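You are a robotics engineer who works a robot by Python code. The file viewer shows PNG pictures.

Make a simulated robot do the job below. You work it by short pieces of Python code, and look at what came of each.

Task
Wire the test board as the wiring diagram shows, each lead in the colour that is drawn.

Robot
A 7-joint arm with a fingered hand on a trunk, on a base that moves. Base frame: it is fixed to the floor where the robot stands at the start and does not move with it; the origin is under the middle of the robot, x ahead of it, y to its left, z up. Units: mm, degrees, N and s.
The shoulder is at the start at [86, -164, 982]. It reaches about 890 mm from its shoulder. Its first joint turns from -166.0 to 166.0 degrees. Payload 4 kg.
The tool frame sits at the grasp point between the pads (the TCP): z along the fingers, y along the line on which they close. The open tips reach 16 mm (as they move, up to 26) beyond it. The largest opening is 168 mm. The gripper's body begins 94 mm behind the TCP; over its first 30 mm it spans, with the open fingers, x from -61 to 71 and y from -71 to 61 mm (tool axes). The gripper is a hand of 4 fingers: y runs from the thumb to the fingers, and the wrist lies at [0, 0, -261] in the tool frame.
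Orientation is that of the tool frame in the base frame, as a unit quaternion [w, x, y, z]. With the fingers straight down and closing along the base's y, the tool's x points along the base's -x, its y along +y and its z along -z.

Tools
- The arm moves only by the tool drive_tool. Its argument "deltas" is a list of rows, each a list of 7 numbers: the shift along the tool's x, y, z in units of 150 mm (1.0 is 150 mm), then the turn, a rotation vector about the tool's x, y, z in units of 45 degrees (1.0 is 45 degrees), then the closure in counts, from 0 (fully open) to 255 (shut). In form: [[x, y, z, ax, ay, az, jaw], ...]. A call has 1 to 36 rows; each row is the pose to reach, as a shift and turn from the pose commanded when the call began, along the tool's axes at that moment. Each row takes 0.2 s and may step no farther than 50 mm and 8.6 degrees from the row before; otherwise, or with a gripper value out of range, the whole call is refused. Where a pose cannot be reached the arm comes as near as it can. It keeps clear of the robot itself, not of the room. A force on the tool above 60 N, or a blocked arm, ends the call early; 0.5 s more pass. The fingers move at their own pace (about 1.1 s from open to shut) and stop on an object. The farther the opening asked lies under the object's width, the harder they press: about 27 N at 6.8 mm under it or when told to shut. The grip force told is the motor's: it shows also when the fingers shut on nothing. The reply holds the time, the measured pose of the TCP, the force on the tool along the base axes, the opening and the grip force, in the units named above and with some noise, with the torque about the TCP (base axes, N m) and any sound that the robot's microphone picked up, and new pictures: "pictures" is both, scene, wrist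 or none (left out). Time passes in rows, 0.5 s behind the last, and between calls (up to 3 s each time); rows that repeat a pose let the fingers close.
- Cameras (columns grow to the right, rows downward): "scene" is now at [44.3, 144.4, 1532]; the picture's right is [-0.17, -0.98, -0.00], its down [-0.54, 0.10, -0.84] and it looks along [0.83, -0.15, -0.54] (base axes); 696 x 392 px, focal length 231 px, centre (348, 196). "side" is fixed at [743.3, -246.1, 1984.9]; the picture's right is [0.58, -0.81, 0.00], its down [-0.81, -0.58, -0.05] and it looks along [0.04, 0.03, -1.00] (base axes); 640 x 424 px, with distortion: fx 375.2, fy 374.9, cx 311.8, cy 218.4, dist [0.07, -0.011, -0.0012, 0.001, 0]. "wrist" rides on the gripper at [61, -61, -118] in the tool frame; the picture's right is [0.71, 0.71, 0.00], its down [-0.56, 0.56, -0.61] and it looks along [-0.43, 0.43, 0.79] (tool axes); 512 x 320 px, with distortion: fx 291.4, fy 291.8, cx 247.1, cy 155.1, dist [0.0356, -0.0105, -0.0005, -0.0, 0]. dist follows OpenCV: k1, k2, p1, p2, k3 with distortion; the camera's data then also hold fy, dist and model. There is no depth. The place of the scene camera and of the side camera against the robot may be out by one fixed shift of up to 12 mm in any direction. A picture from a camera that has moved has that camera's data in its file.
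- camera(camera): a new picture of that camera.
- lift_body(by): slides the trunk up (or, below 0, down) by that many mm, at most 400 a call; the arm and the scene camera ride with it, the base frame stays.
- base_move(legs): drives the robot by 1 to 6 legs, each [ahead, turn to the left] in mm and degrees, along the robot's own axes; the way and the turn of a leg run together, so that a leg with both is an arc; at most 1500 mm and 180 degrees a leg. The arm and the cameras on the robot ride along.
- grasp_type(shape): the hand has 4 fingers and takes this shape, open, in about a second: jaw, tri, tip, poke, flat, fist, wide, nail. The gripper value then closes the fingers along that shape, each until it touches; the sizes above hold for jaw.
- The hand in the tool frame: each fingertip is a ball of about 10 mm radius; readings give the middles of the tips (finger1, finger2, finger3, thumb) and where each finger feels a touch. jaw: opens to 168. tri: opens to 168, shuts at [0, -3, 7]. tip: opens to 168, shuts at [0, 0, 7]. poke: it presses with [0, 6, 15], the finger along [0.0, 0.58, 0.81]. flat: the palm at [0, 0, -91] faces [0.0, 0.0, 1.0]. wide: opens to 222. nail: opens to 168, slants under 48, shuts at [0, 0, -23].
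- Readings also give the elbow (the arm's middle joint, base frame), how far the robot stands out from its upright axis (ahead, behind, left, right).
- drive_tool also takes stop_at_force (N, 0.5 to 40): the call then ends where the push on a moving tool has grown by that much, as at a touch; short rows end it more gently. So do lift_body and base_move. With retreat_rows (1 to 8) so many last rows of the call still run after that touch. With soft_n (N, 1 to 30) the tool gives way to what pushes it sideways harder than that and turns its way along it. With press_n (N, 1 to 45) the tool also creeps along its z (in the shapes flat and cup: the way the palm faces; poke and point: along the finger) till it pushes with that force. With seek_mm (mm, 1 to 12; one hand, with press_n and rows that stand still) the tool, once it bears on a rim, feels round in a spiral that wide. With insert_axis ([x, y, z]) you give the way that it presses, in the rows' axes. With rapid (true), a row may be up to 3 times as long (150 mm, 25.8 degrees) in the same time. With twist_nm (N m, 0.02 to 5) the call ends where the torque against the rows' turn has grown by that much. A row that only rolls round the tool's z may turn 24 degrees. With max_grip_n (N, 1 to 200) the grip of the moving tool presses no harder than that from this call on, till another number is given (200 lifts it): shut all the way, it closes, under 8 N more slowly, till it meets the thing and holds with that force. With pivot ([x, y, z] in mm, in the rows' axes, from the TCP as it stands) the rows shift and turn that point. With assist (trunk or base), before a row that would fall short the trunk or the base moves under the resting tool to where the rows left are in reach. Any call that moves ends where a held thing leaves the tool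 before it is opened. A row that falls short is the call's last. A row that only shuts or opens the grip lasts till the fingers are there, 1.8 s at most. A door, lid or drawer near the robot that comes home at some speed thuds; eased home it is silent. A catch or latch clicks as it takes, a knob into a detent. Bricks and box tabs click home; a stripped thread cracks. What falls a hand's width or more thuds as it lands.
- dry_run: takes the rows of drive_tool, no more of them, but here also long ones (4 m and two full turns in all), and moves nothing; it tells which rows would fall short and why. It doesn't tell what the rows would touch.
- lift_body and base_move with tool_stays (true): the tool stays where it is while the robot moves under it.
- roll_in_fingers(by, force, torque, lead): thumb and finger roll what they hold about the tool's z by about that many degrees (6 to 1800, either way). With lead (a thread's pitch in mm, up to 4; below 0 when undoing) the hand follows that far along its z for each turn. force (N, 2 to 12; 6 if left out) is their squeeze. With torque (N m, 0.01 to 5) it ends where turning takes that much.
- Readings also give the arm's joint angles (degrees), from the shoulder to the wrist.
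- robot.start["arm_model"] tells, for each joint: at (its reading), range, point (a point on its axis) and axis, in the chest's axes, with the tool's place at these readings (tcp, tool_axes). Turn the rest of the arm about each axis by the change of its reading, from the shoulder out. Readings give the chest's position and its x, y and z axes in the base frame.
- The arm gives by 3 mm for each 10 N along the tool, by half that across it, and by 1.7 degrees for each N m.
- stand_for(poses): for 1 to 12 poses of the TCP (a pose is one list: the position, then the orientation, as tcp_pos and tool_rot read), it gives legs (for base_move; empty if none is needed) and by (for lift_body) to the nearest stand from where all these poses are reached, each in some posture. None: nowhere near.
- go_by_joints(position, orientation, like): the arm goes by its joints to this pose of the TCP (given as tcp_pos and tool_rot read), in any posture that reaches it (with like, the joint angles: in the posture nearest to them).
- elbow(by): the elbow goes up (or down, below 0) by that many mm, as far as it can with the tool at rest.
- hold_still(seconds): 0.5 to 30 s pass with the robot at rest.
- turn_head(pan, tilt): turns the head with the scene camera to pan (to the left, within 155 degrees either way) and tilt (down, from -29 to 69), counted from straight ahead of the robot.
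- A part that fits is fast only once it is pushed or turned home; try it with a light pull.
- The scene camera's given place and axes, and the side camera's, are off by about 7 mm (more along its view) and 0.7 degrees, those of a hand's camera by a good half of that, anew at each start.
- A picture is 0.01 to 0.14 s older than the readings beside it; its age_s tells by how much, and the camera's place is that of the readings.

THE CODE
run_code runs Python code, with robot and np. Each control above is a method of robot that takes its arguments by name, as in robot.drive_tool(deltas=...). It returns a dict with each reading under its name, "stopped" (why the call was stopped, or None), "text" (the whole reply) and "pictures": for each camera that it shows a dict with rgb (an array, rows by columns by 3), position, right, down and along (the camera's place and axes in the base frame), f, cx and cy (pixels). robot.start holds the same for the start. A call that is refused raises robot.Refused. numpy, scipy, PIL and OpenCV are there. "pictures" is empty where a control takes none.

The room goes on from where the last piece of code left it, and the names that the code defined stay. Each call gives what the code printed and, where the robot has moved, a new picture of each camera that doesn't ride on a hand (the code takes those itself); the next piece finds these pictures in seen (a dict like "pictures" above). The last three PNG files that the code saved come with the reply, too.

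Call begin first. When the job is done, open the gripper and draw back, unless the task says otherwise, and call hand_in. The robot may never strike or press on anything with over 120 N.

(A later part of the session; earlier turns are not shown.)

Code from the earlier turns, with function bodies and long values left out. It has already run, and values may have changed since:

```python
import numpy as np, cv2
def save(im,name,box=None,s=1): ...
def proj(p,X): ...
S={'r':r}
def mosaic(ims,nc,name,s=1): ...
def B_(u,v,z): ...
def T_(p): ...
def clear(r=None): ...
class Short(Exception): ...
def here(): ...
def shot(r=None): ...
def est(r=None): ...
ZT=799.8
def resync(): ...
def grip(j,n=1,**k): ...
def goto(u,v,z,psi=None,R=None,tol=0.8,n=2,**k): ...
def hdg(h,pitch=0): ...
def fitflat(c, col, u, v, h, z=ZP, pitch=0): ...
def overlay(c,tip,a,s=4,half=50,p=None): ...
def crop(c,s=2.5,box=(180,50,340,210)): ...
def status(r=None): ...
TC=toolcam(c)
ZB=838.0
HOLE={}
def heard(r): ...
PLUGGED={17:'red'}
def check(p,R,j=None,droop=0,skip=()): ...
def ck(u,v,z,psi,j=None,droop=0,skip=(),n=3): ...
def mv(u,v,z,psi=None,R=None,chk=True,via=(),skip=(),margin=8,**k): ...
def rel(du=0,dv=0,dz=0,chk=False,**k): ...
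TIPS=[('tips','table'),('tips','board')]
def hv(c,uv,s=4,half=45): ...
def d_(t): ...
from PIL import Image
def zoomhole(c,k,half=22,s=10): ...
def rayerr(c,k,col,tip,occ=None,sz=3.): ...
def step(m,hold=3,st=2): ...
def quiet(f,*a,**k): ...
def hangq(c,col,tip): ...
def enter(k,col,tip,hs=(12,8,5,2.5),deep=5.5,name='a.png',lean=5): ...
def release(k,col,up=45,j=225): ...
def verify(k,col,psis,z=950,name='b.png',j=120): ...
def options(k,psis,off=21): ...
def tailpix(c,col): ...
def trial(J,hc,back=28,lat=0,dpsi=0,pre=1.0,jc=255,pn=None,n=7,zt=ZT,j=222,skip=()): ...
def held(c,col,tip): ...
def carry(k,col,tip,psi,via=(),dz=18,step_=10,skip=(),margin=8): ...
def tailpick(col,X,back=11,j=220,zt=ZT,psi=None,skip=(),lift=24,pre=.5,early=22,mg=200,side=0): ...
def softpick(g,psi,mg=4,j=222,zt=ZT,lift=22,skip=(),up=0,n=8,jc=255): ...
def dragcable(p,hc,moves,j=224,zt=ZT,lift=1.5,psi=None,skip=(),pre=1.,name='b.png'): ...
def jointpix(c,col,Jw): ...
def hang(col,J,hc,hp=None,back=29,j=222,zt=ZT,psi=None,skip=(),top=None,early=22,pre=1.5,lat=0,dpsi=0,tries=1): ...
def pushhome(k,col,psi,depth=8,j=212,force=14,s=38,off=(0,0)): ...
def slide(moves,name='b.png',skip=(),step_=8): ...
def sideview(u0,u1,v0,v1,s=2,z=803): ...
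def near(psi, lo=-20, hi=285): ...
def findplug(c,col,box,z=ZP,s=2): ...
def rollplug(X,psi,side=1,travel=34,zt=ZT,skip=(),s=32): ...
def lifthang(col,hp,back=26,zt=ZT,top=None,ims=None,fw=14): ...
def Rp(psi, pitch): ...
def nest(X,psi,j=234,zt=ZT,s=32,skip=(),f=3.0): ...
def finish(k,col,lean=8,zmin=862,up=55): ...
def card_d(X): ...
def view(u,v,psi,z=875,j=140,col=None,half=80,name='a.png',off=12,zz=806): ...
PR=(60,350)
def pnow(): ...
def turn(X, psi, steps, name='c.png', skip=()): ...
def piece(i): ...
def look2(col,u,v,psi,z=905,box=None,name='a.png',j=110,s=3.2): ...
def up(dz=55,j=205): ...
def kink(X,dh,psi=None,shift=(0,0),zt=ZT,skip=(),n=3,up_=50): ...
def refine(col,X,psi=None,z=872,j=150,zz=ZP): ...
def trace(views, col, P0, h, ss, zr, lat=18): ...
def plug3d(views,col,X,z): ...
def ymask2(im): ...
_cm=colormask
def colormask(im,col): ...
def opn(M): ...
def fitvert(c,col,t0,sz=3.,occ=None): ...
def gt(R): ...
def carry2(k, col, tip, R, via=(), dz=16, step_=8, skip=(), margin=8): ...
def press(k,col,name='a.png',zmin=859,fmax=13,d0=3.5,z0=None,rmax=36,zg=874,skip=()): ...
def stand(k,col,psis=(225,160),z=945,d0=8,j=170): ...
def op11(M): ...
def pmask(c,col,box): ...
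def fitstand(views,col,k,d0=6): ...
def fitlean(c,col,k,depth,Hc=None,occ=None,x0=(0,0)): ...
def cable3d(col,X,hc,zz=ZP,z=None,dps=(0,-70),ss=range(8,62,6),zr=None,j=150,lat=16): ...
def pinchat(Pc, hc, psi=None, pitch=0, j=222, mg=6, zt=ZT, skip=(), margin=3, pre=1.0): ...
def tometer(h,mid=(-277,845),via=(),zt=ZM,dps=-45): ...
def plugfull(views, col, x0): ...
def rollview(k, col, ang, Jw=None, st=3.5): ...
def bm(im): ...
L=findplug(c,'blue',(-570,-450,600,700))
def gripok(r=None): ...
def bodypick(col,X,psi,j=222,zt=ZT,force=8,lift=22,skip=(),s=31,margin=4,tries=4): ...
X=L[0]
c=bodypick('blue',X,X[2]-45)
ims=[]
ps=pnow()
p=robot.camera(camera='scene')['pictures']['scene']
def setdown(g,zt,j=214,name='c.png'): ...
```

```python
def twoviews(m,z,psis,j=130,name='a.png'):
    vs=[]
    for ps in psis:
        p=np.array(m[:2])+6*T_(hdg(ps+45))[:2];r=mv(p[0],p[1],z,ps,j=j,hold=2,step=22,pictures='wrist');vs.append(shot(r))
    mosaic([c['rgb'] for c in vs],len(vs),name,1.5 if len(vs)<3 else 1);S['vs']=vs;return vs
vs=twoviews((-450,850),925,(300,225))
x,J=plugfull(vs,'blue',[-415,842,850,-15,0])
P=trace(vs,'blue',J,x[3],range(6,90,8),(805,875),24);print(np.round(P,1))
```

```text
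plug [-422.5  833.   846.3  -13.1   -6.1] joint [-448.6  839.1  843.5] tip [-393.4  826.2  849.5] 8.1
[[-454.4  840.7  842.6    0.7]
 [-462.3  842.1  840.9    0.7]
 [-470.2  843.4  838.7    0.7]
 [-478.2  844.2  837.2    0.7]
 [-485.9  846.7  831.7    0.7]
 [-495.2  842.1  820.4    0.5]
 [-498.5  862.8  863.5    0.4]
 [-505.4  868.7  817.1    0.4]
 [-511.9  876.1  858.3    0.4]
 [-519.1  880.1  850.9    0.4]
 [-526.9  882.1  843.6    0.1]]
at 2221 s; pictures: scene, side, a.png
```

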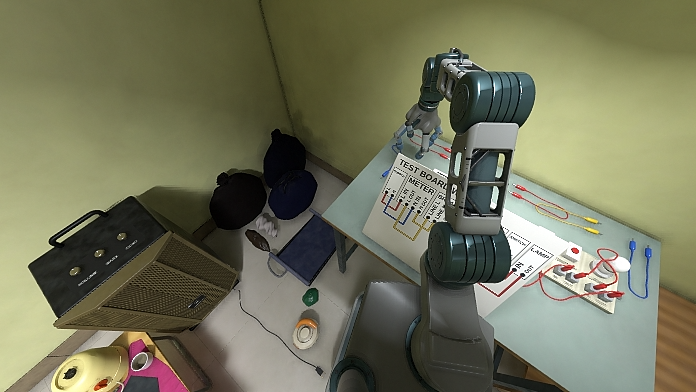

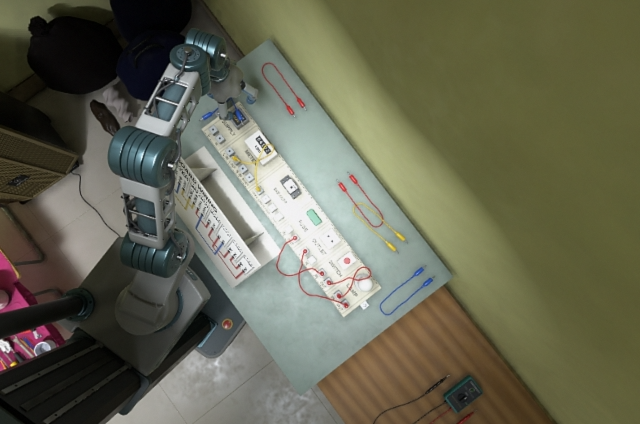

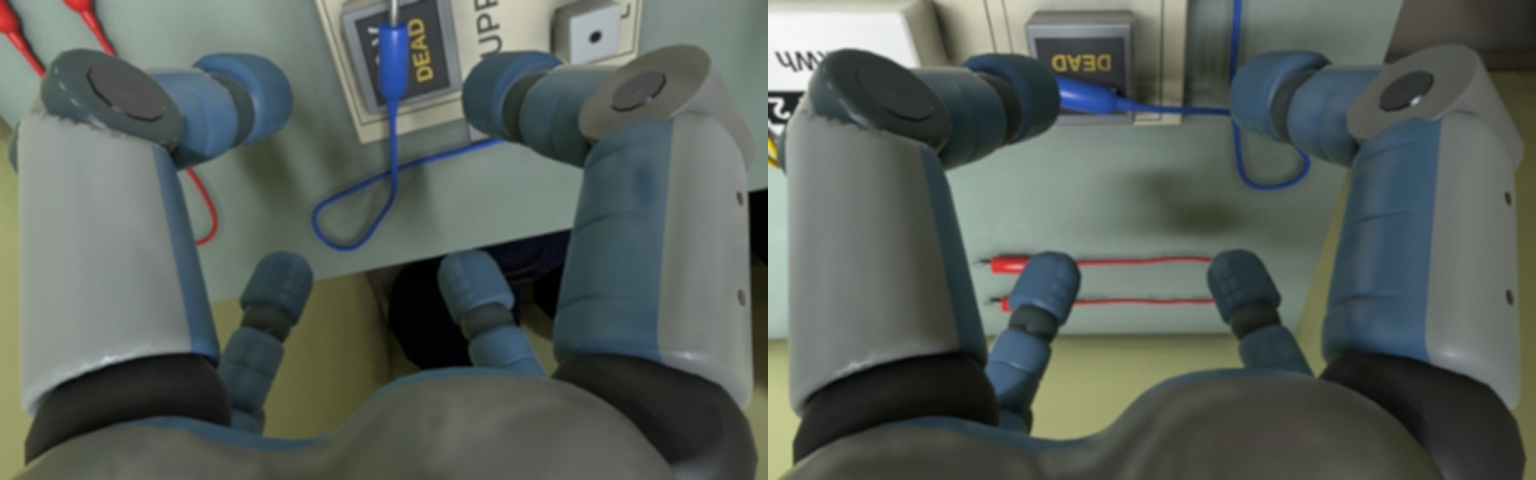

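```python
def airpinch(Pc,hc,pitch=0,psi=None,j=218,mg=6,skip=(),margin=2,over=0):
    if psi is None: psi=min([p for p in [hc-45+360*i for i in range(-2,3)] if PR[0]-20<=p<=PR[1]+20],key=lambda p:abs(p-pnow()))
    R=Rp(psi,pitch);z_=T_(R[:,2]);t=np.array(Pc,float)-9*z_;sk=TIPS+list(skip);w=check(B_(*t),R,j,0,sk)[:2];print(t,w);assert w[0][0]>-4
    r=mv(t[0],t[1],max(t[2]+48,min(here()[2],t[2]+80)),R=R,j=j,step=15,skip=sk,margin=margin)
    r=goto(*(t+[0,0,22]),R=R,step=8,hold=1,margin=margin,tol=.7,skip=sk)
    r=quiet(mv,*(t+[0,0,-over]),chk=False,step=3,stop_at_force=1.5,hold=1,pictures='wrist');ims=[crop(shot(r),2,(150,0,350,220))];print('down at',est(),bool(r['stopped']),r.get('touch'))
    if est()[2]>t[2]+5: mosaic(ims,1,'a.png');raise Short('early')
    r=grip(255,7,max_grip_n=mg,pictures='wrist');ims.append(crop(shot(r),2,(150,0,350,220)));resync();S['ims']=ims;return psi
def liftto(path_,col,t0,name='a.png',sz=12.):
    ims=list(S.get('ims',[]))
    for i,w in enumerate(path_):
        r=mv(*w[:3],R=Rp(*w[3:5]),step=4.5,ang=3,hold=2 if i<len(path_)-1 else 10,pictures='wrist',skip=TIPS,margin=0);c=shot(r);ims.append(crop(c,2,(150,0,350,220)))
    tip,g=fitvert(c,col,np.array(t0,float),sz);print('q',np.round(hangq(c,col,tip),2),'at',est());ims.append(overlay(c,tip,g,4,55,p=TC))
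    mosaic(ims,3 if len(ims)>4 else 4,name,.85);S['c']=c;return tip
ps=airpinch((-479.5,844.5,836.3),350,-10)
tip=liftto([(-478,845,870,ps,-10),(-466,842,900,ps,-8),(-455,840,930,ps,-5)],'blue',(18,-18,72))
```

```text
[-481.   844.8  845.2] [(4.4, 'thumb', 'supply'), (24.0, 'f1', 'board')]
down at [-479.7  843.4  843.8] False None
tip [ 18.  -14.2  71.1] world [-428.4  832.1  863.2]
q [0.9 0.2] at [-456.5  840.   931.3]
Traceback (most recent call last):
  File "code283", line 16, in <module>
    tip=liftto([(-478,845,870,ps,-10),(-466,842,900,ps,-8),(-455,840,930,ps,-5)],'blue',(18,-18,72))
  File "code283", line 14, in liftto
    mosaic(ims,3 if len(ims)>4 else 4,name,.85);S['c']=c;return tip
    ~~~~~~^^^^^^^^^^^^^^^^^^^^^^^^^^^^^^^^^^^^^
  File "code6", line 35, in mosaic
    Image.fromarray(np.vstack([np.hstack(ims[i:i+nc]) for i in range(0,len(ims),nc)])).save(name)
                    ~~~~~~~~~^^^^^^^^^^^^^^^^^^^^^^^^^^^^^^^^^^^^^^^^^^^^^^^^^^^^^^^^
ValueError: all the input array dimensions except for the concatenation axis must match exactly, but along dimension 1, the array at index 0 has size 1020 and the array at index 1 has size 1054
at 2239 s; pictures: scene, side
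```

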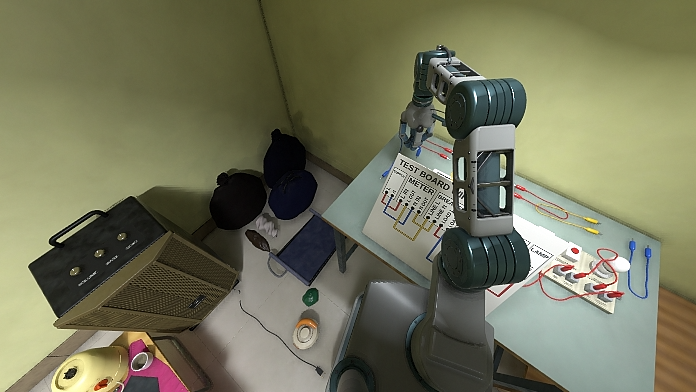

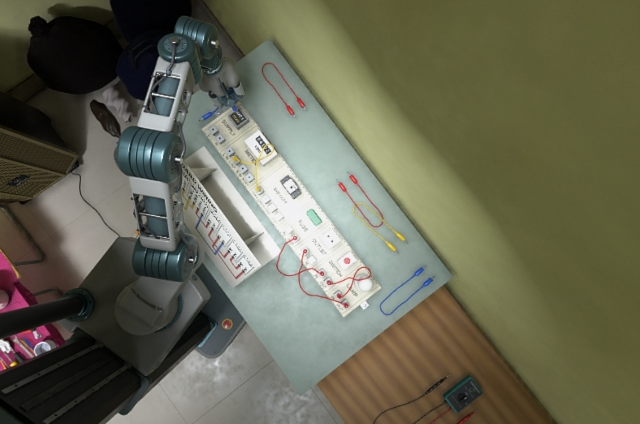

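```python
def mosaic(ims,nc,name,s=1):
    H=max(i.shape[0] for i in ims);W=max(i.shape[1] for i in ims);n=-(-len(ims)//nc)*nc
    T=[np.pad(i,((0,H-i.shape[0]),(0,W-i.shape[1]),(0,0))) for i in ims]+[np.zeros((H,W,3),np.uint8)]*(n-len(ims))
    im=np.vstack([np.hstack(T[i:i+nc]) for i in range(0,n,nc)]).astype(np.uint8)
    Image.fromarray(cv2.resize(im,None,fx=s,fy=s,interpolation=cv2.INTER_CUBIC) if s!=1 else im).save(name)
c=shot();tip,g=fitvert(c,'blue',np.array([18,-14,71.]),12.)
mosaic([cv2.resize(c['rgb'],None,fx=1.5,fy=1.5),overlay(c,tip,g,5,48,p=TC)],2,'a.png');status()
```

```text
tip [ 18.  -14.2  71.1] world [-428.4  832.1  863.2]
at [-456.5  840.   931.3] gap 0.0 grip 5.8 F [ 0.  -0.1  0. ] tips [[12, 0, 8], [1, 11, 9], [-11, 0, 9], [0, -11, 7]] touch None
at 2239 s; pictures: a.png
```

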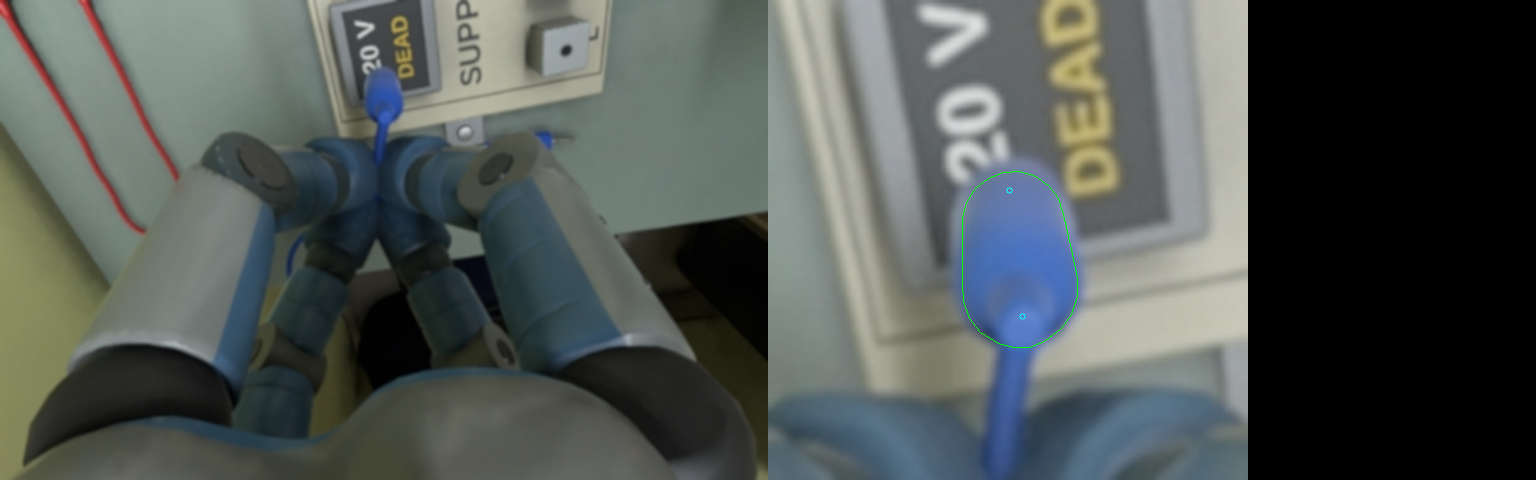

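```python
def colormask(im,col):
    f=im.astype(np.float32)+6
    if col=='yellow': return np.clip(((np.minimum(f[...,0],f[...,1]+25)-f[...,2])/f.sum(2)-.05)/.08,0,1)
    if col=='blue': return np.clip(((f[...,2]-f[...,1])/f.sum(2)-.05)/.07,0,1)
    return _cm(im,col)
tip,g=fitvert(c,'blue',np.array([18,-14,66.]),12.);ov0=overlay(c,tip,g,5,48,p=TC);print(hangq(c,'blue',tip))
tip=carry2(2,'blue',tip,Rp(275,-5),via=[(-440,800,932,Rp(290,-5))],margin=4,dz=22)
c=S['c'];t2,e,d,hh,ov=rayerr(c,2,'blue',tip,sz=.5)
mosaic([ov0,cv2.resize(ov,(480,480)),cv2.resize(c['rgb'],(768,480))[:,144:624]],3,'a.png');print(clear(),d)
```

```text
tip [ 20.1 -16.7  63.8] world [-425.8  831.9  870.8]
(0.9377713799476624, 0.1557910442352295)
  via [-440  800  932] tip [ 19.5 -16.2  64. ] [0.9 0.1]
  via [-428.  764.  921.] tip [ 19.6 -16.4  64. ] [0.9 0.1]
  tip [ 19.7 -16.4  63.9] height 24.3 ray err [ 5.9 -4. ] block [1.  0.6] 0.25
{'j2': 25, 'up': 101, 'fore': 119, 'hand': 62} [-0.2  0.1 -1. ]
at 2244 s; pictures: scene, side, a.png
```

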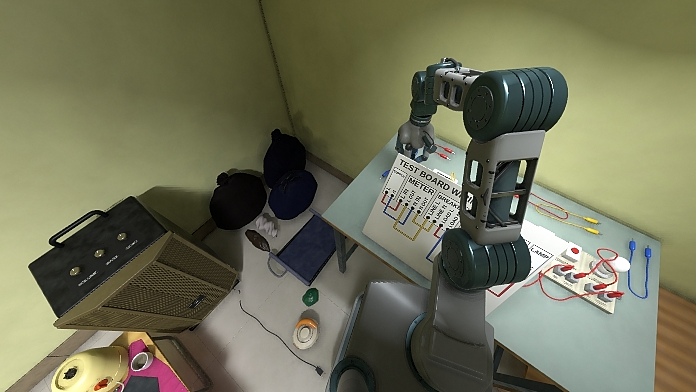

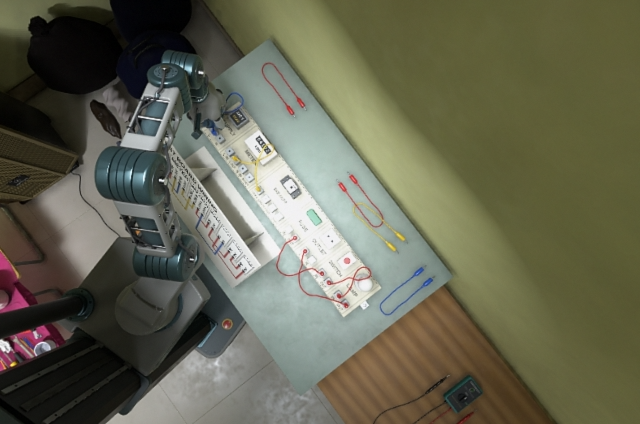

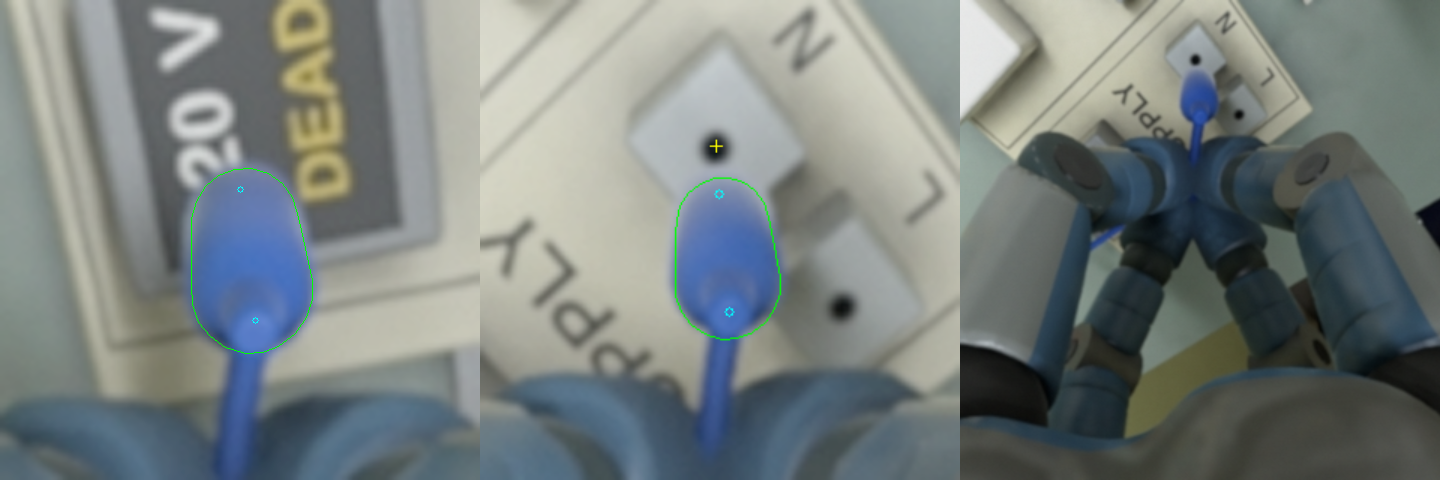

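```python
def enter2(k,col,tip,hs=(16,12,8,5),deep=9,name='a.png',lean=9):
    c=shot();ims=[];z0=tip[2]
    def meas(c,tip,strict=True):
        out=quiet(rayerr,c,k,col,np.r_[tip[:2],z0],sz=.5);q=hangq(c,col,out[0]);print('  h %.1f err %s tip %s'%(out[3],np.round(out[1],1),np.round(out[0][:2],1)))
        if strict and (q[0]<.6 or np.linalg.norm(out[0][:2]-tip[:2])>7 or np.hypot(*out[1])>18):
            mosaic(ims+[out[4]],4,name);save(c['rgb'],'b.png',s=2);raise Short('plug not where expected %s'%str(q))
        return out
    tip,e,d,hh,ov=meas(c,tip);ims.append(ov);touch=False;ref=None
    for i,tgt in enumerate(hs):
        for rep in range(3):
            c=step(np.r_[(1 if i==0 and rep==0 else .7)*e,0]+d*max(hh-tgt,0),4 if i==0 else 3,2.5);tip,e,d,hh,ov=meas(c,tip)
            if ref is not None and np.linalg.norm(tip[:2]-ref)>1.3: touch=True;break
            if np.hypot(*e)<(1.2 if i<len(hs)-2 else .8): break
        ims.append(ov)
        if touch: print('  touched');break
        ref=tip[:2].copy()
    c=step((0 if touch else np.r_[.5*e,0])+d*((deep-3) if touch else hh+deep),3,1.5);t2,e,_,hh,ov=meas(c,tip,False);ims.append(ov)
    if lean:
        c=step(-T_(hdg(pnow()+45))*lean,3);ims.append(cv2.resize(zoomhole(c,k),(330,330)));ims.append(hv(c,proj(c,B_(*(HOLE[k]+[0,0,25])))[0],3,55))
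    S['c']=c;mosaic(ims,4,name);print('at',est(),'F',T_(S['r']['mean force']))
    return tip
tip=enter2(2,'blue',tip,lean=7)
```

```text
h 24.3 err [ 5.9 -4. ] tip [ 19.7 -16.4]
  h 16.5 err [ 0.1 -1. ] tip [ 19.6 -16.5]
  h 10.7 err [-0.2  0.4] tip [ 19.7 -16.5]
  h 7.6 err [ 0.4 -0.6] tip [ 19.6 -16.5]
  h 5.2 err [0.1 1.2] tip [ 19.6 -16.6]
  h 4.7 err [-0.5  0.7] tip [ 19.7 -16.6]
  h 4.6 err [ 0.2 -0.1] tip [ 19.7 -16.6]
  h -9.3 err [-0.5  0.3] tip [ 19.6 -16.6]
at [-433.8  770.   890.8] F [ 0.2  0.3 -0. ]
at 2255 s; pictures: scene, side, a.png
```

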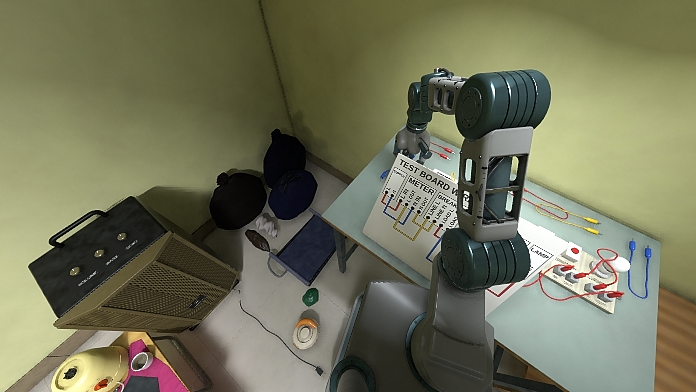

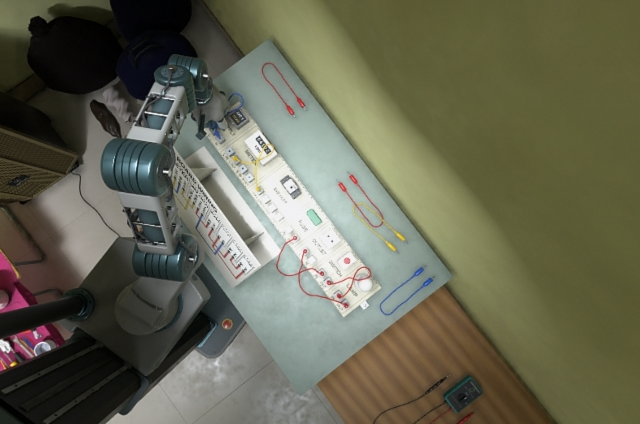

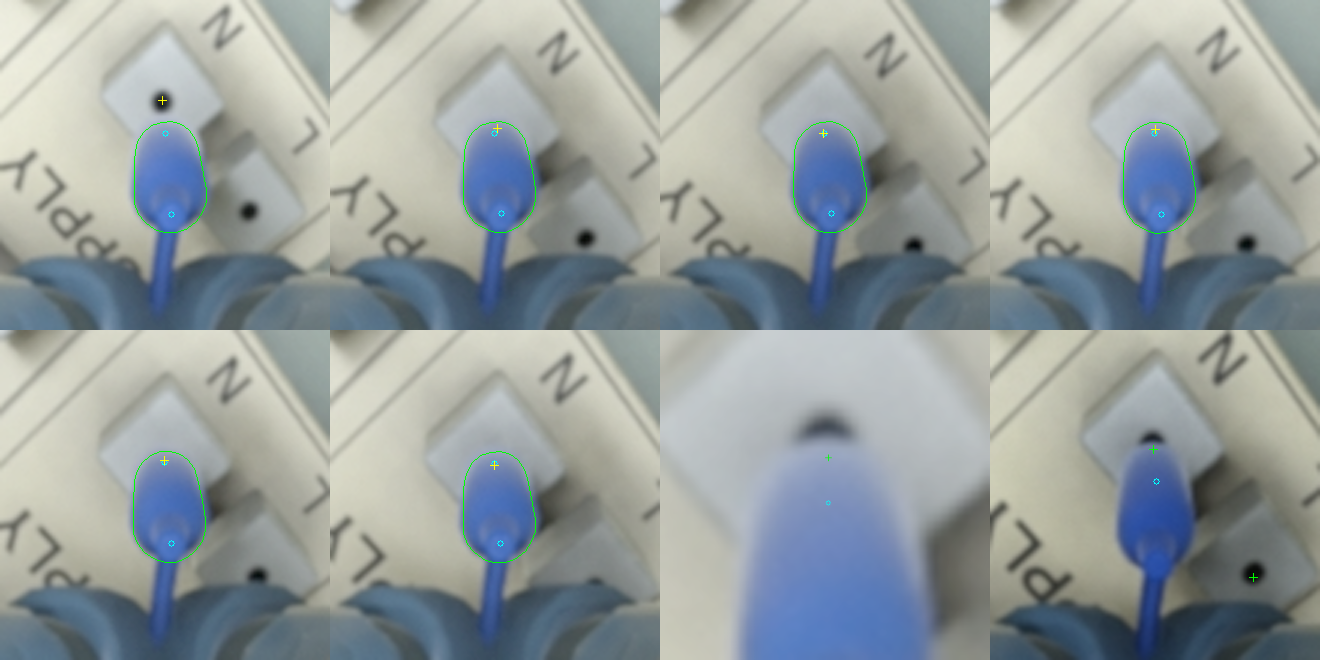

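```python
fw=T_(hdg(pnow()+45));ims=[]
c=step(-fw*5+[0,0,-3],3);ims.append(zoomhole(c,2,16,14))
c=step(-fw*4+[0,0,-2],3);ims.append(zoomhole(c,2,16,14));ims.append(hv(c,proj(c,B_(*(HOLE[2]+[0,0,25])))[0],4,55))
mosaic(ims,3,'a.png');status()
```

```text
at [-441.5  775.3  886.5] gap 0.0 grip 5.8 F [-0.1 -0.1 -0.3] tips [[12, 0, 8], [1, 11, 9], [-11, 0, 9], [0, -11, 7]] touch None
at 2258 s; pictures: scene, side, a.png
```

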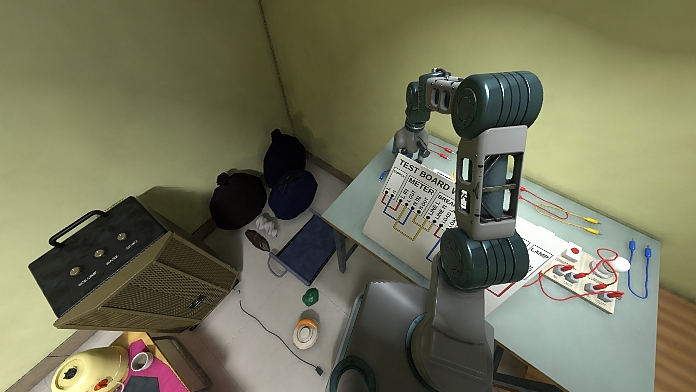

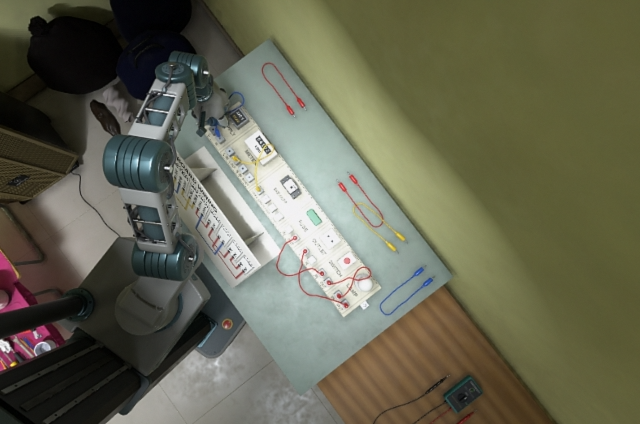

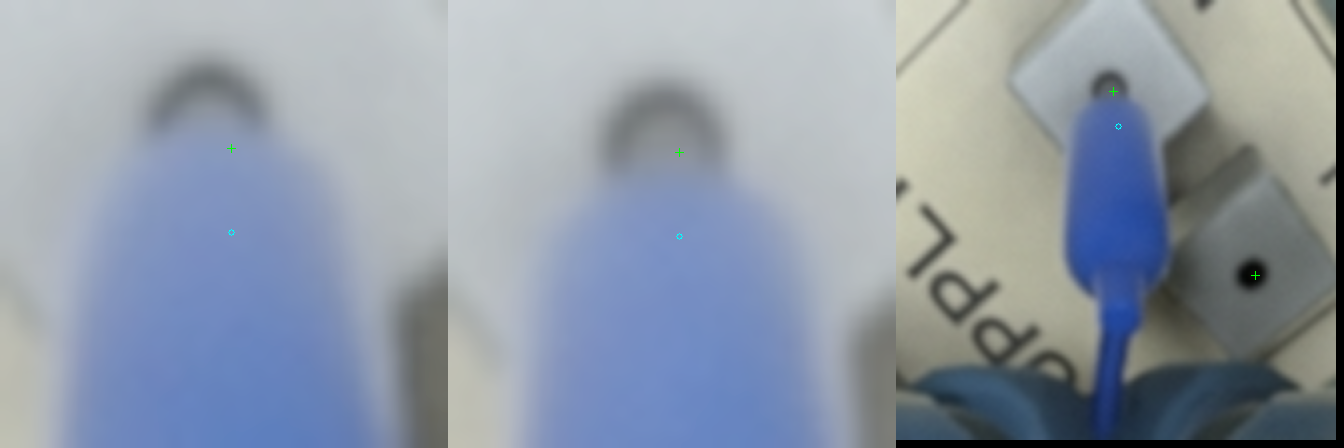

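```python
def upright(k,col,depth=3.5,n=3,tol=2.):
    c=shot();ln,ov=fitlean(c,col,k,depth);log=[ln]
    for i in range(n):
        if np.hypot(*ln)<tol or np.hypot(*ln)>24: break
        c=step([*np.clip(-ln*.85,-9,9),0],3);ln,ov=fitlean(c,col,k,depth,x0=ln*.2);log.append(ln)
    print('lean',np.round(log,1).tolist());return ov
def letgo(k,col,up_=42):
    ims=[crop(shot(),2,(140,0,340,200))]
    for j in (232,212):
        r=grip(j,3,max_grip_n=200,pictures='wrist');ims.append(crop(shot(r),2,(140,0,340,200)))
    r=rel(dz=up_,step=5,hold=1,stop_at_force=3,pictures='wrist');resync();ims.append(crop(shot(r),2,(140,0,340,200)));mosaic(ims,4,'c.png',.9)
step(fw*10+[0,0,1],2);ov=upright(2,'blue')
letgo(2,'blue')
x=stand(2,'blue',(272,335),z=950,d0=4)
for ps in (270,290,350): print(ps,ck(*HOLE[2][:2],915,ps,208,n=2),ck(*HOLE[2][:2],865,ps,208,n=2))
```

```text
lean [[-5.3, 4.6], [-0.7, -0.1]]
socket 2 lean at top u,v; depth; shift [-7.7  1.1  3.5 -0.5 -0.3] 7.1
270 [(12.3, 'cam', 'card'), (49.2, 'thumb', 'plug4')] [(10.0, 'f2tip', 'blocks'), (20.7, 'thumb', 'plug4')]
290 [(29.5, 'palm', 'card'), (51.4, 'thumb', 'plug4')] [(10.0, 'f2tip', 'blocks'), (26.3, 'thumb', 'plug4')]
350 [(29.5, 'palm', 'card'), (49.9, 'f1', 'plug4')] [(10.0, 'f3tip', 'blocks'), (22.5, 'f1', 'plug4')]
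at 2270 s; pictures: scene, side, c.png, b.png
```

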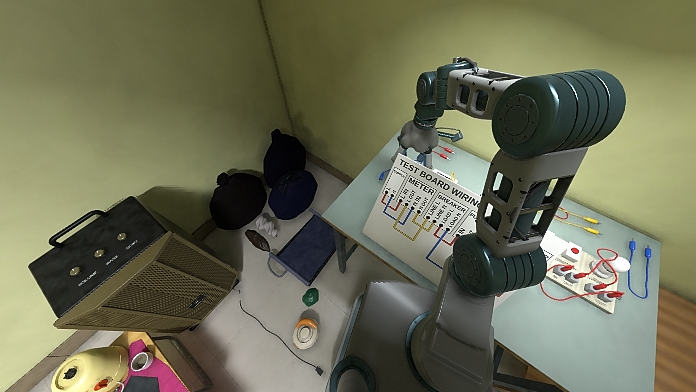

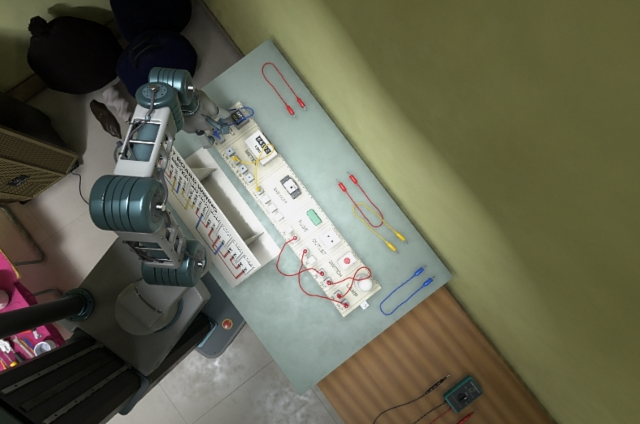

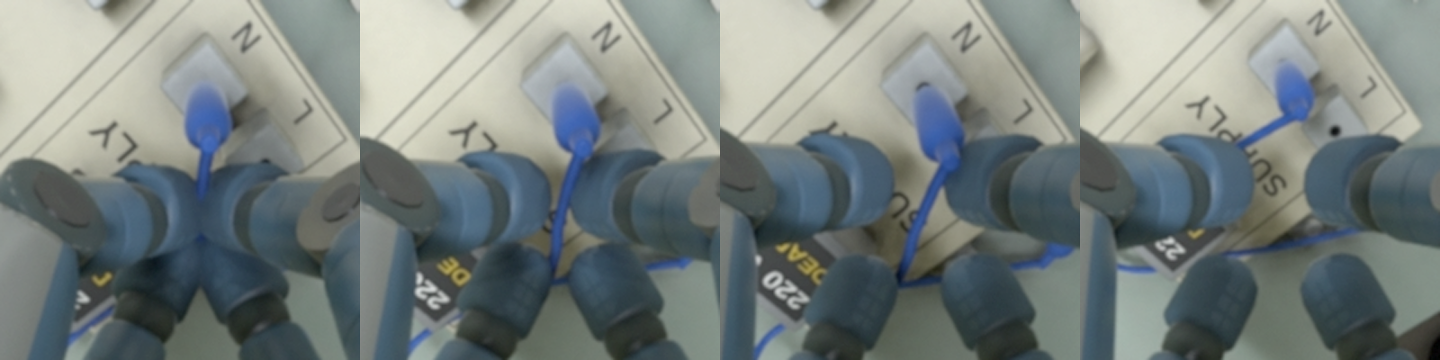

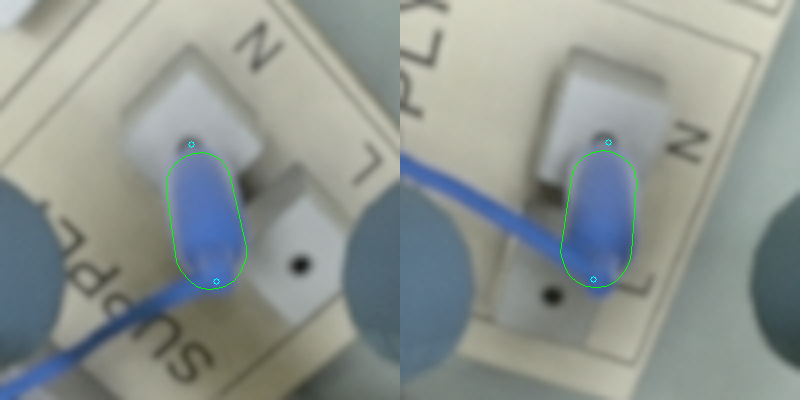

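```python
snap=pushhome(2,'blue',305,3,off=(-.5,0),s=37,j=203)
x=stand(2,'blue',(275,335),z=950,d0=14)
r=mv(-465,800,950,290,j=120,hold=2,pictures='wrist');c1=shot(r)
r=mv(-490,800,950,215,j=120,hold=2,pictures='wrist');c2=shot(r)
mosaic([c1['rgb'],c2['rgb']],2,'a.png',1.5);print(findplug(c1,'blue',(-570,-470,700,850)),findplug(c2,'blue',(-570,-470,700,850)))
```

```text
at [-406.3  741.8  879.2] gap 7.7 grip 10.3 F [ 0.1 -0.1  0.1] tips [[14, 0, 5], [0, 16, 6], [-12, 0, 6], [0, -11, 6]] touch [[8.7, 0.2, 5.5], [1.4, 8.9, 4.8], [-4.3, 0.6, 6.8], [0.0, -3.3, 7.1]] 
z878 F2.8 | z877 F4.2 | z876 F7.7 | z875 F9.2 | z875 F11.4 | z874 F16.2 | z873 F19.1 | z873 F20.9
up at [-407.4  743.1  933.1] None
socket 2 lean at top u,v; depth; shift [-0.5 -0.7  6.8 -0.5 -0.3] 6.4
[] []
at 2298 s; pictures: scene, side, b.png, a.png
```

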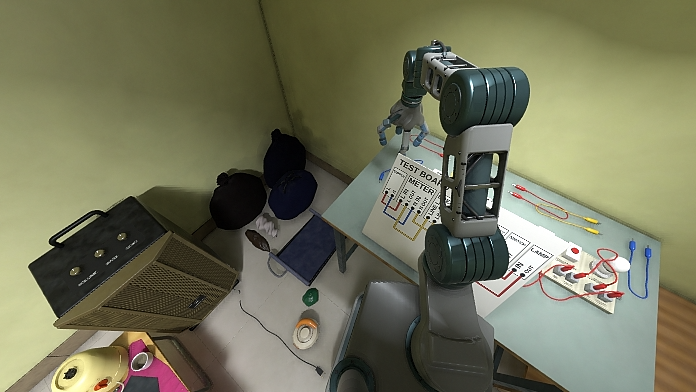

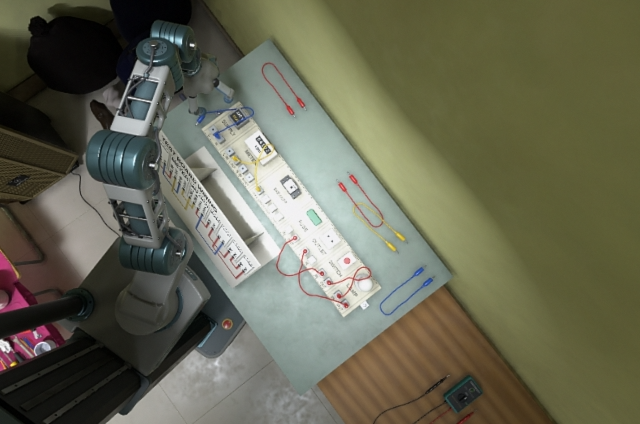

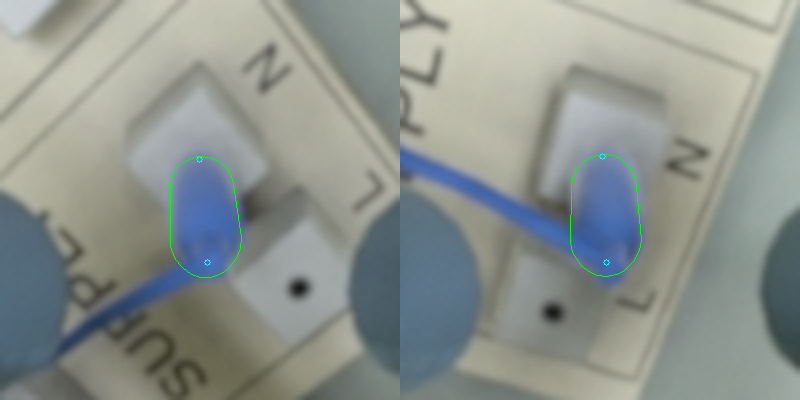

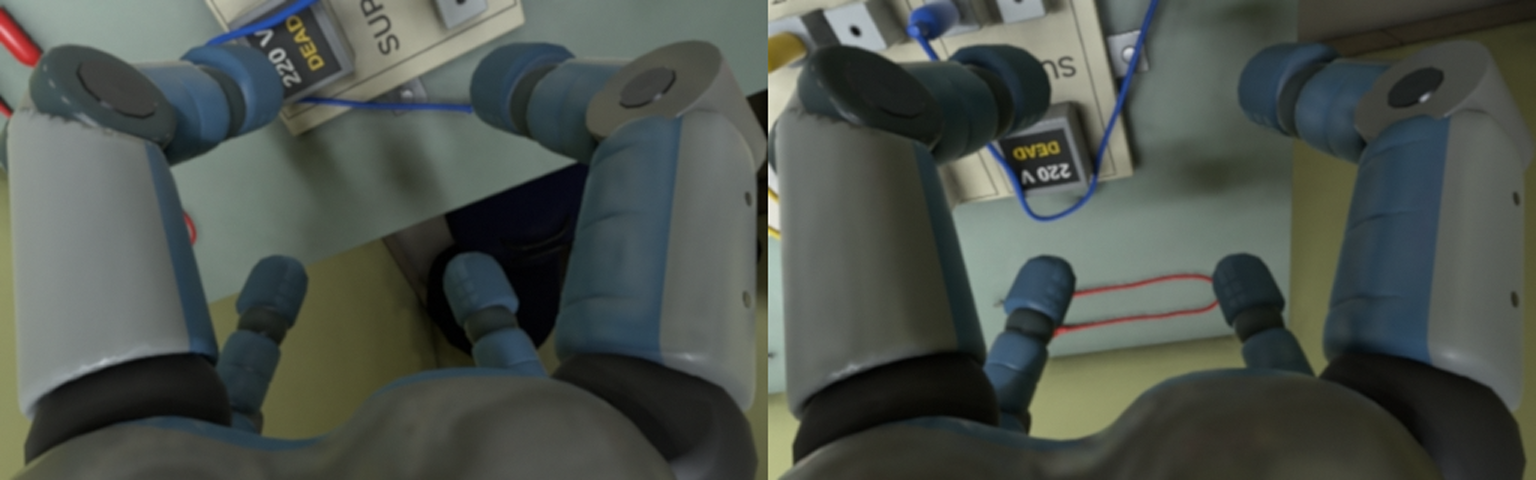

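```python
def pushhome(k,col,psi,depth=8,j=208,force=14,s=37,off=(0,0),skip=()):
    h=HOLE[k]+[off[0],off[1],0];zg=ZB+s-depth+7;sk=[('*','plug%d'%k)]+list(skip)
    if np.hypot(*(here()[:2]-h[:2]))>25: mv(h[0],h[1]+8,max(here()[2],945),psi,j=j,step=20,skip=sk,margin=4)
    goto(h[0],h[1],zg+42,psi,j=j,step=10,hold=1,skip=sk,margin=3)
    r=mv(h[0],h[1],zg,step=4,stop_at_force=3,skip=sk,margin=0)
    if est()[2]>zg+3.5: status();raise Short('met something')
    r=goto(h[0],h[1],zg,chk=False,hold=1,tol=.6)
    r=grip(255,6,max_grip_n=force,pictures='wrist');status();snap=False;log=[];ims=[crop(shot(r),2.5,(170,40,330,200))];wig=0
    for i in range(18):
        r=rel(dz=-2,hold=3,step=2);F=T_(r['mean force']);hd=heard(r);log.append('z%.0f F%.0f,%.0f,%.1f%s'%(est()[2],*F,' SNAP' if hd else ''))
        snap=snap or any('snap' in x for x in hd)
        if (snap and F[2]>13) or F[2]>20 or est()[2]<ZB+19: break
        if not snap and F[2]>11 and wig<2:
            wig+=1
            for m in ([1.2,0],[-1.2,1.2],[-1.2,-1.2],[1.2,-1.2],[0,1.2]):
                r=rel(*m,hold=0,step=2);snap=snap or any('snap' in x for x in heard(r))
            log.append('wiggle z%.0f F%.0f%s'%(est()[2],T_(r['force'])[2],' SNAP' if snap else ''))
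    print(' | '.join(log));ims.append(crop(shot(),2.5,(170,40,330,200)));mosaic(ims,2,'c.png')
    for i in range(5):
        if F[2]<3: break
        r=rel(dz=min(6,F[2]*.35),step=2,hold=2);F=T_(r['mean force'])
    r=grip(j,3,max_grip_n=200);r=rel(dz=60,step=5,hold=1,stop_at_force=3);resync();PLUGGED[k]=col;print('up at',est(),r['stopped'])
    return snap
print(HOLE[2])
snap=pushhome(2,'blue',300,7,off=(-.5,-.3),s=37,j=205)
x=stand(2,'blue',(275,335),z=950,d0=14)
```

```text
[-405.4  742.9  838. ]
at [-405.2  742.8  874.5] gap 4.3 grip 9.9 F [ 0.1 -0.   0.2] tips [[12, 0, 7], [0, 13, 7], [-13, 0, 7], [0, -12, 8]] touch [[6.5, -0.6, 5.8], [-0.2, 6.5, 7.0], [-7.4, 0.4, 7.1], [-0.1, -5.4, 6.9]] 
z875 F0,-0,2.5 | z873 F1,0,5.4 | z872 F1,-1,6.8 | z871 F1,-1,9.7 | z869 F1,-1,9.6 | z867 F1,-1,8.8 SNAP | z866 F2,-1,11.8 | z867 F2,-1,16.9
up at [-405.   741.5  927.5] None
socket 2 lean at top u,v; depth; shift [ 1.9  2.6 14.9 -0.1  0.4] 5.2
at 2325 s; pictures: scene, side, c.png, b.png
```

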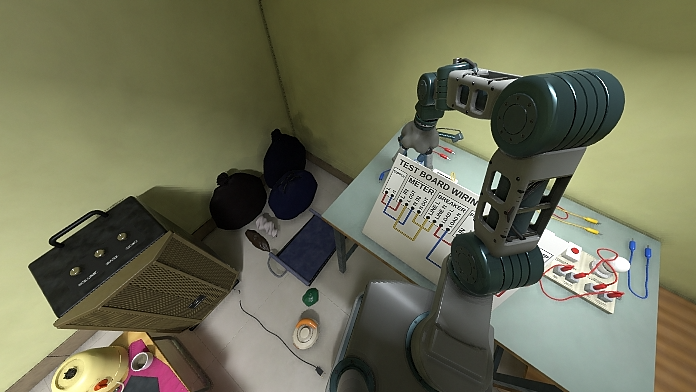

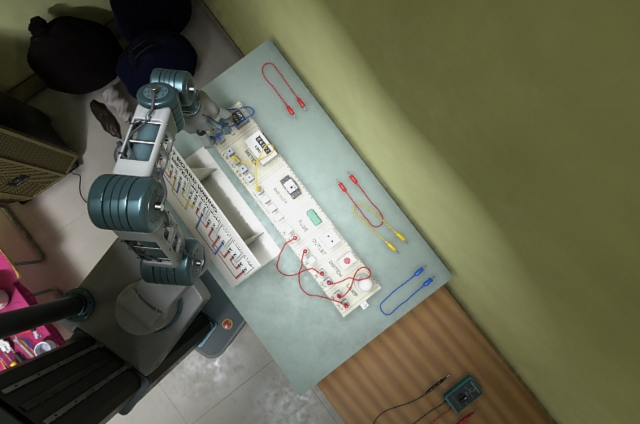

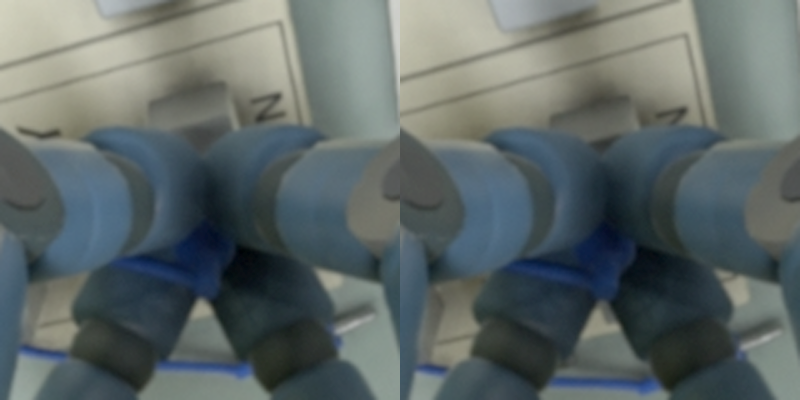

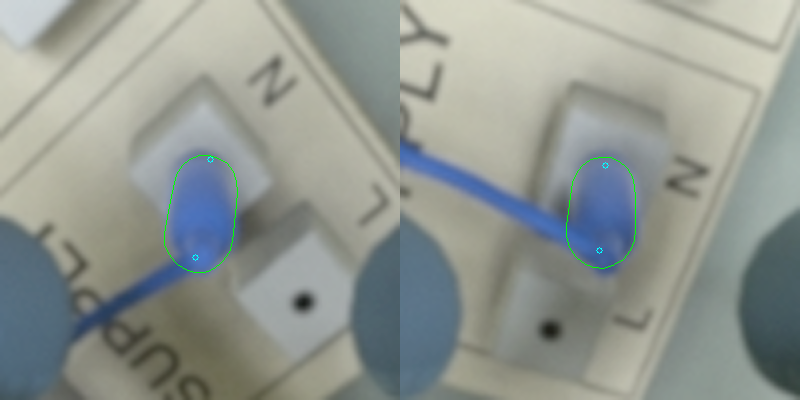

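```python
r=mv(-505,790,940,215,j=130,step=22)
vs=twoviews((-500,752),900,(205,140))
L=findplug(vs[0],'blue',(-570,-470,660,800));print(L)
X=L[0];J=X[:2]-27*T_(hdg(X[2]))[:2]
P=trace(vs,'blue',J,250,range(8,110,8),(798,860),14);print(np.round(P,1))
```

```text
[array([-501.6,  731.6,  286.1])]
[[-501.8  763.4  808.1    0.9]
 [-497.2  770.3  810.2    0.9]
 [-492.7  777.2  812.2    0.9]
 [-488.5  784.1  814.3    0.8]
 [-484.4  791.1  817.1    0.9]
 [-480.3  798.2  815.8    1. ]
 [-477.2  805.5  817.     0.9]
 [-474.1  812.9  818.5    0.6]
 [-471.3  820.4  822.8    0. ]
 [-468.6  828.   826.1    0. ]
 [-465.9  835.5  829.5    0. ]
 [-463.1  843.   838.5    0. ]
 [-460.4  850.5  833.4    0. ]]
at 2332 s; pictures: scene, side, a.png
```

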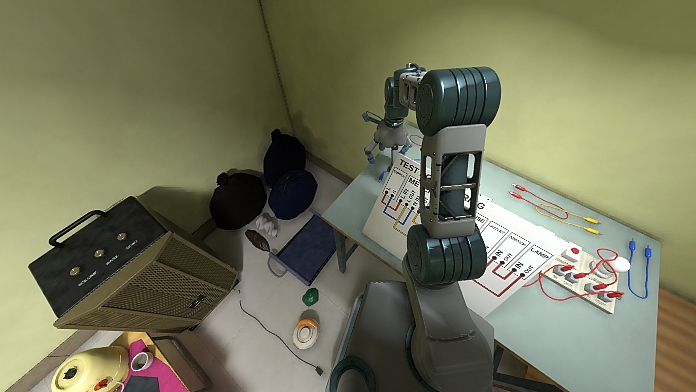

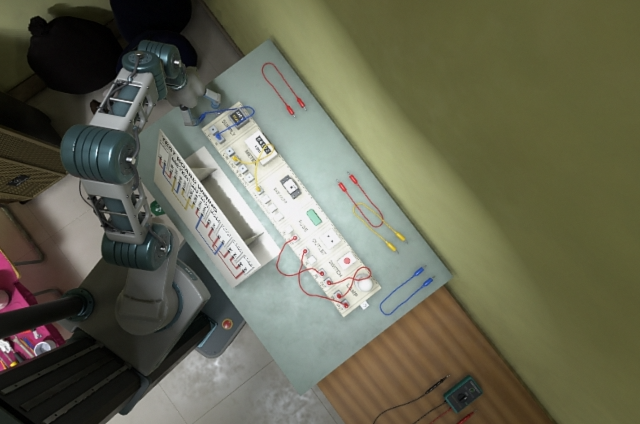

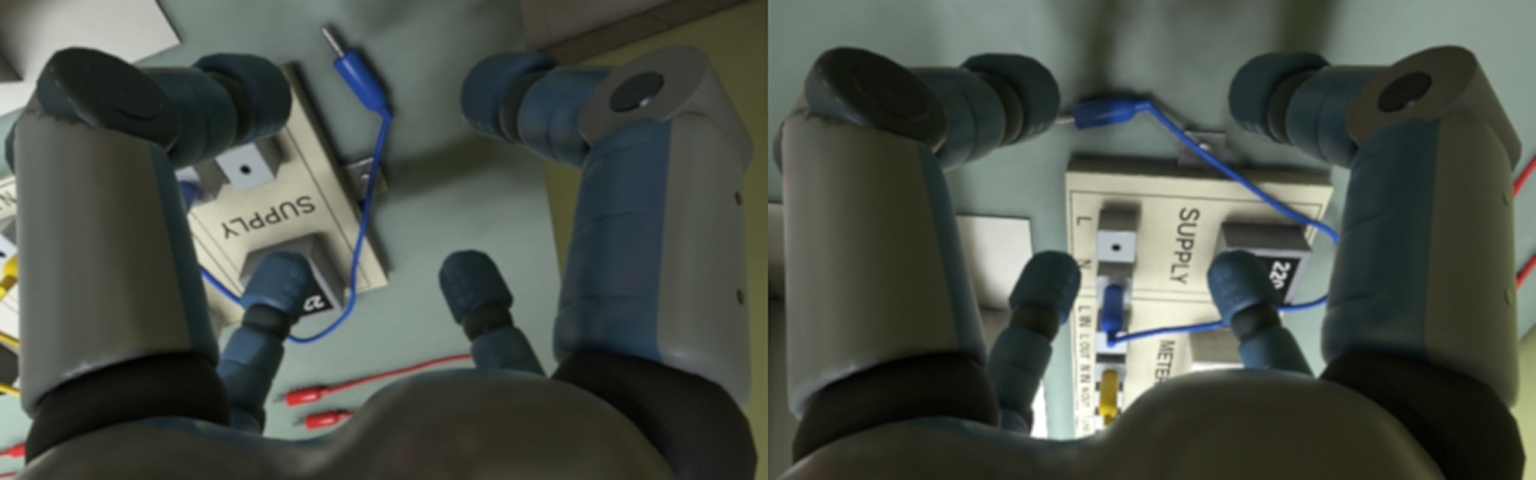

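```python
r=mv(-503,735,880,225,j=170,step=20,hold=2,pictures='wrist');c=shot(r);X,q=fitflat(c,'blue',*X);print(X,q,clear())
ps=X[2]-45;c=nest(X,ps)
quiet(slide,[(-524,744,ps)]);up(50,212)
vs=twoviews((-515,775),900,(190,130))
L=findplug(vs[0],'blue',(-570,-470,680,800));print(L)
X=L[0];J=X[:2]-27*T_(hdg(X[2]))[:2]
P=trace(vs,'blue',J,228,range(8,80,6),(798,850),14);print(J,np.round(P,1))
```

```text
[-501.5  731.4  285. ] 0.9129893779754639 {'j2': 42, 'up': 118, 'fore': 74, 'hand': 53}
nested at [-501.   731.7  821.4] F [-0.7 -0.2  2.7]
[array([-523.2,  744.5,  286.1])]
[-530.6  770.5] [[-523.2  774.5  805.7    0.9]
 [-519.1  778.9  807.     0.9]
 [-515.   783.3  808.3    0.9]
 [-511.   787.8  809.5    0.9]
 [-507.1  792.3  810.3    0.9]
 [-503.2  796.9  811.5    0.8]
 [-499.6  801.7  812.7    0.7]
 [-495.9  806.5  813.5    0.8]
 [-492.1  811.1  814.     0.8]
 [-488.4  815.9  816.2    0.9]
 [-484.6  820.5  815.9    1. ]
 [-480.9  825.2  815.6    1. ]]
at 2350 s; pictures: scene, side, b.png, a.png
```

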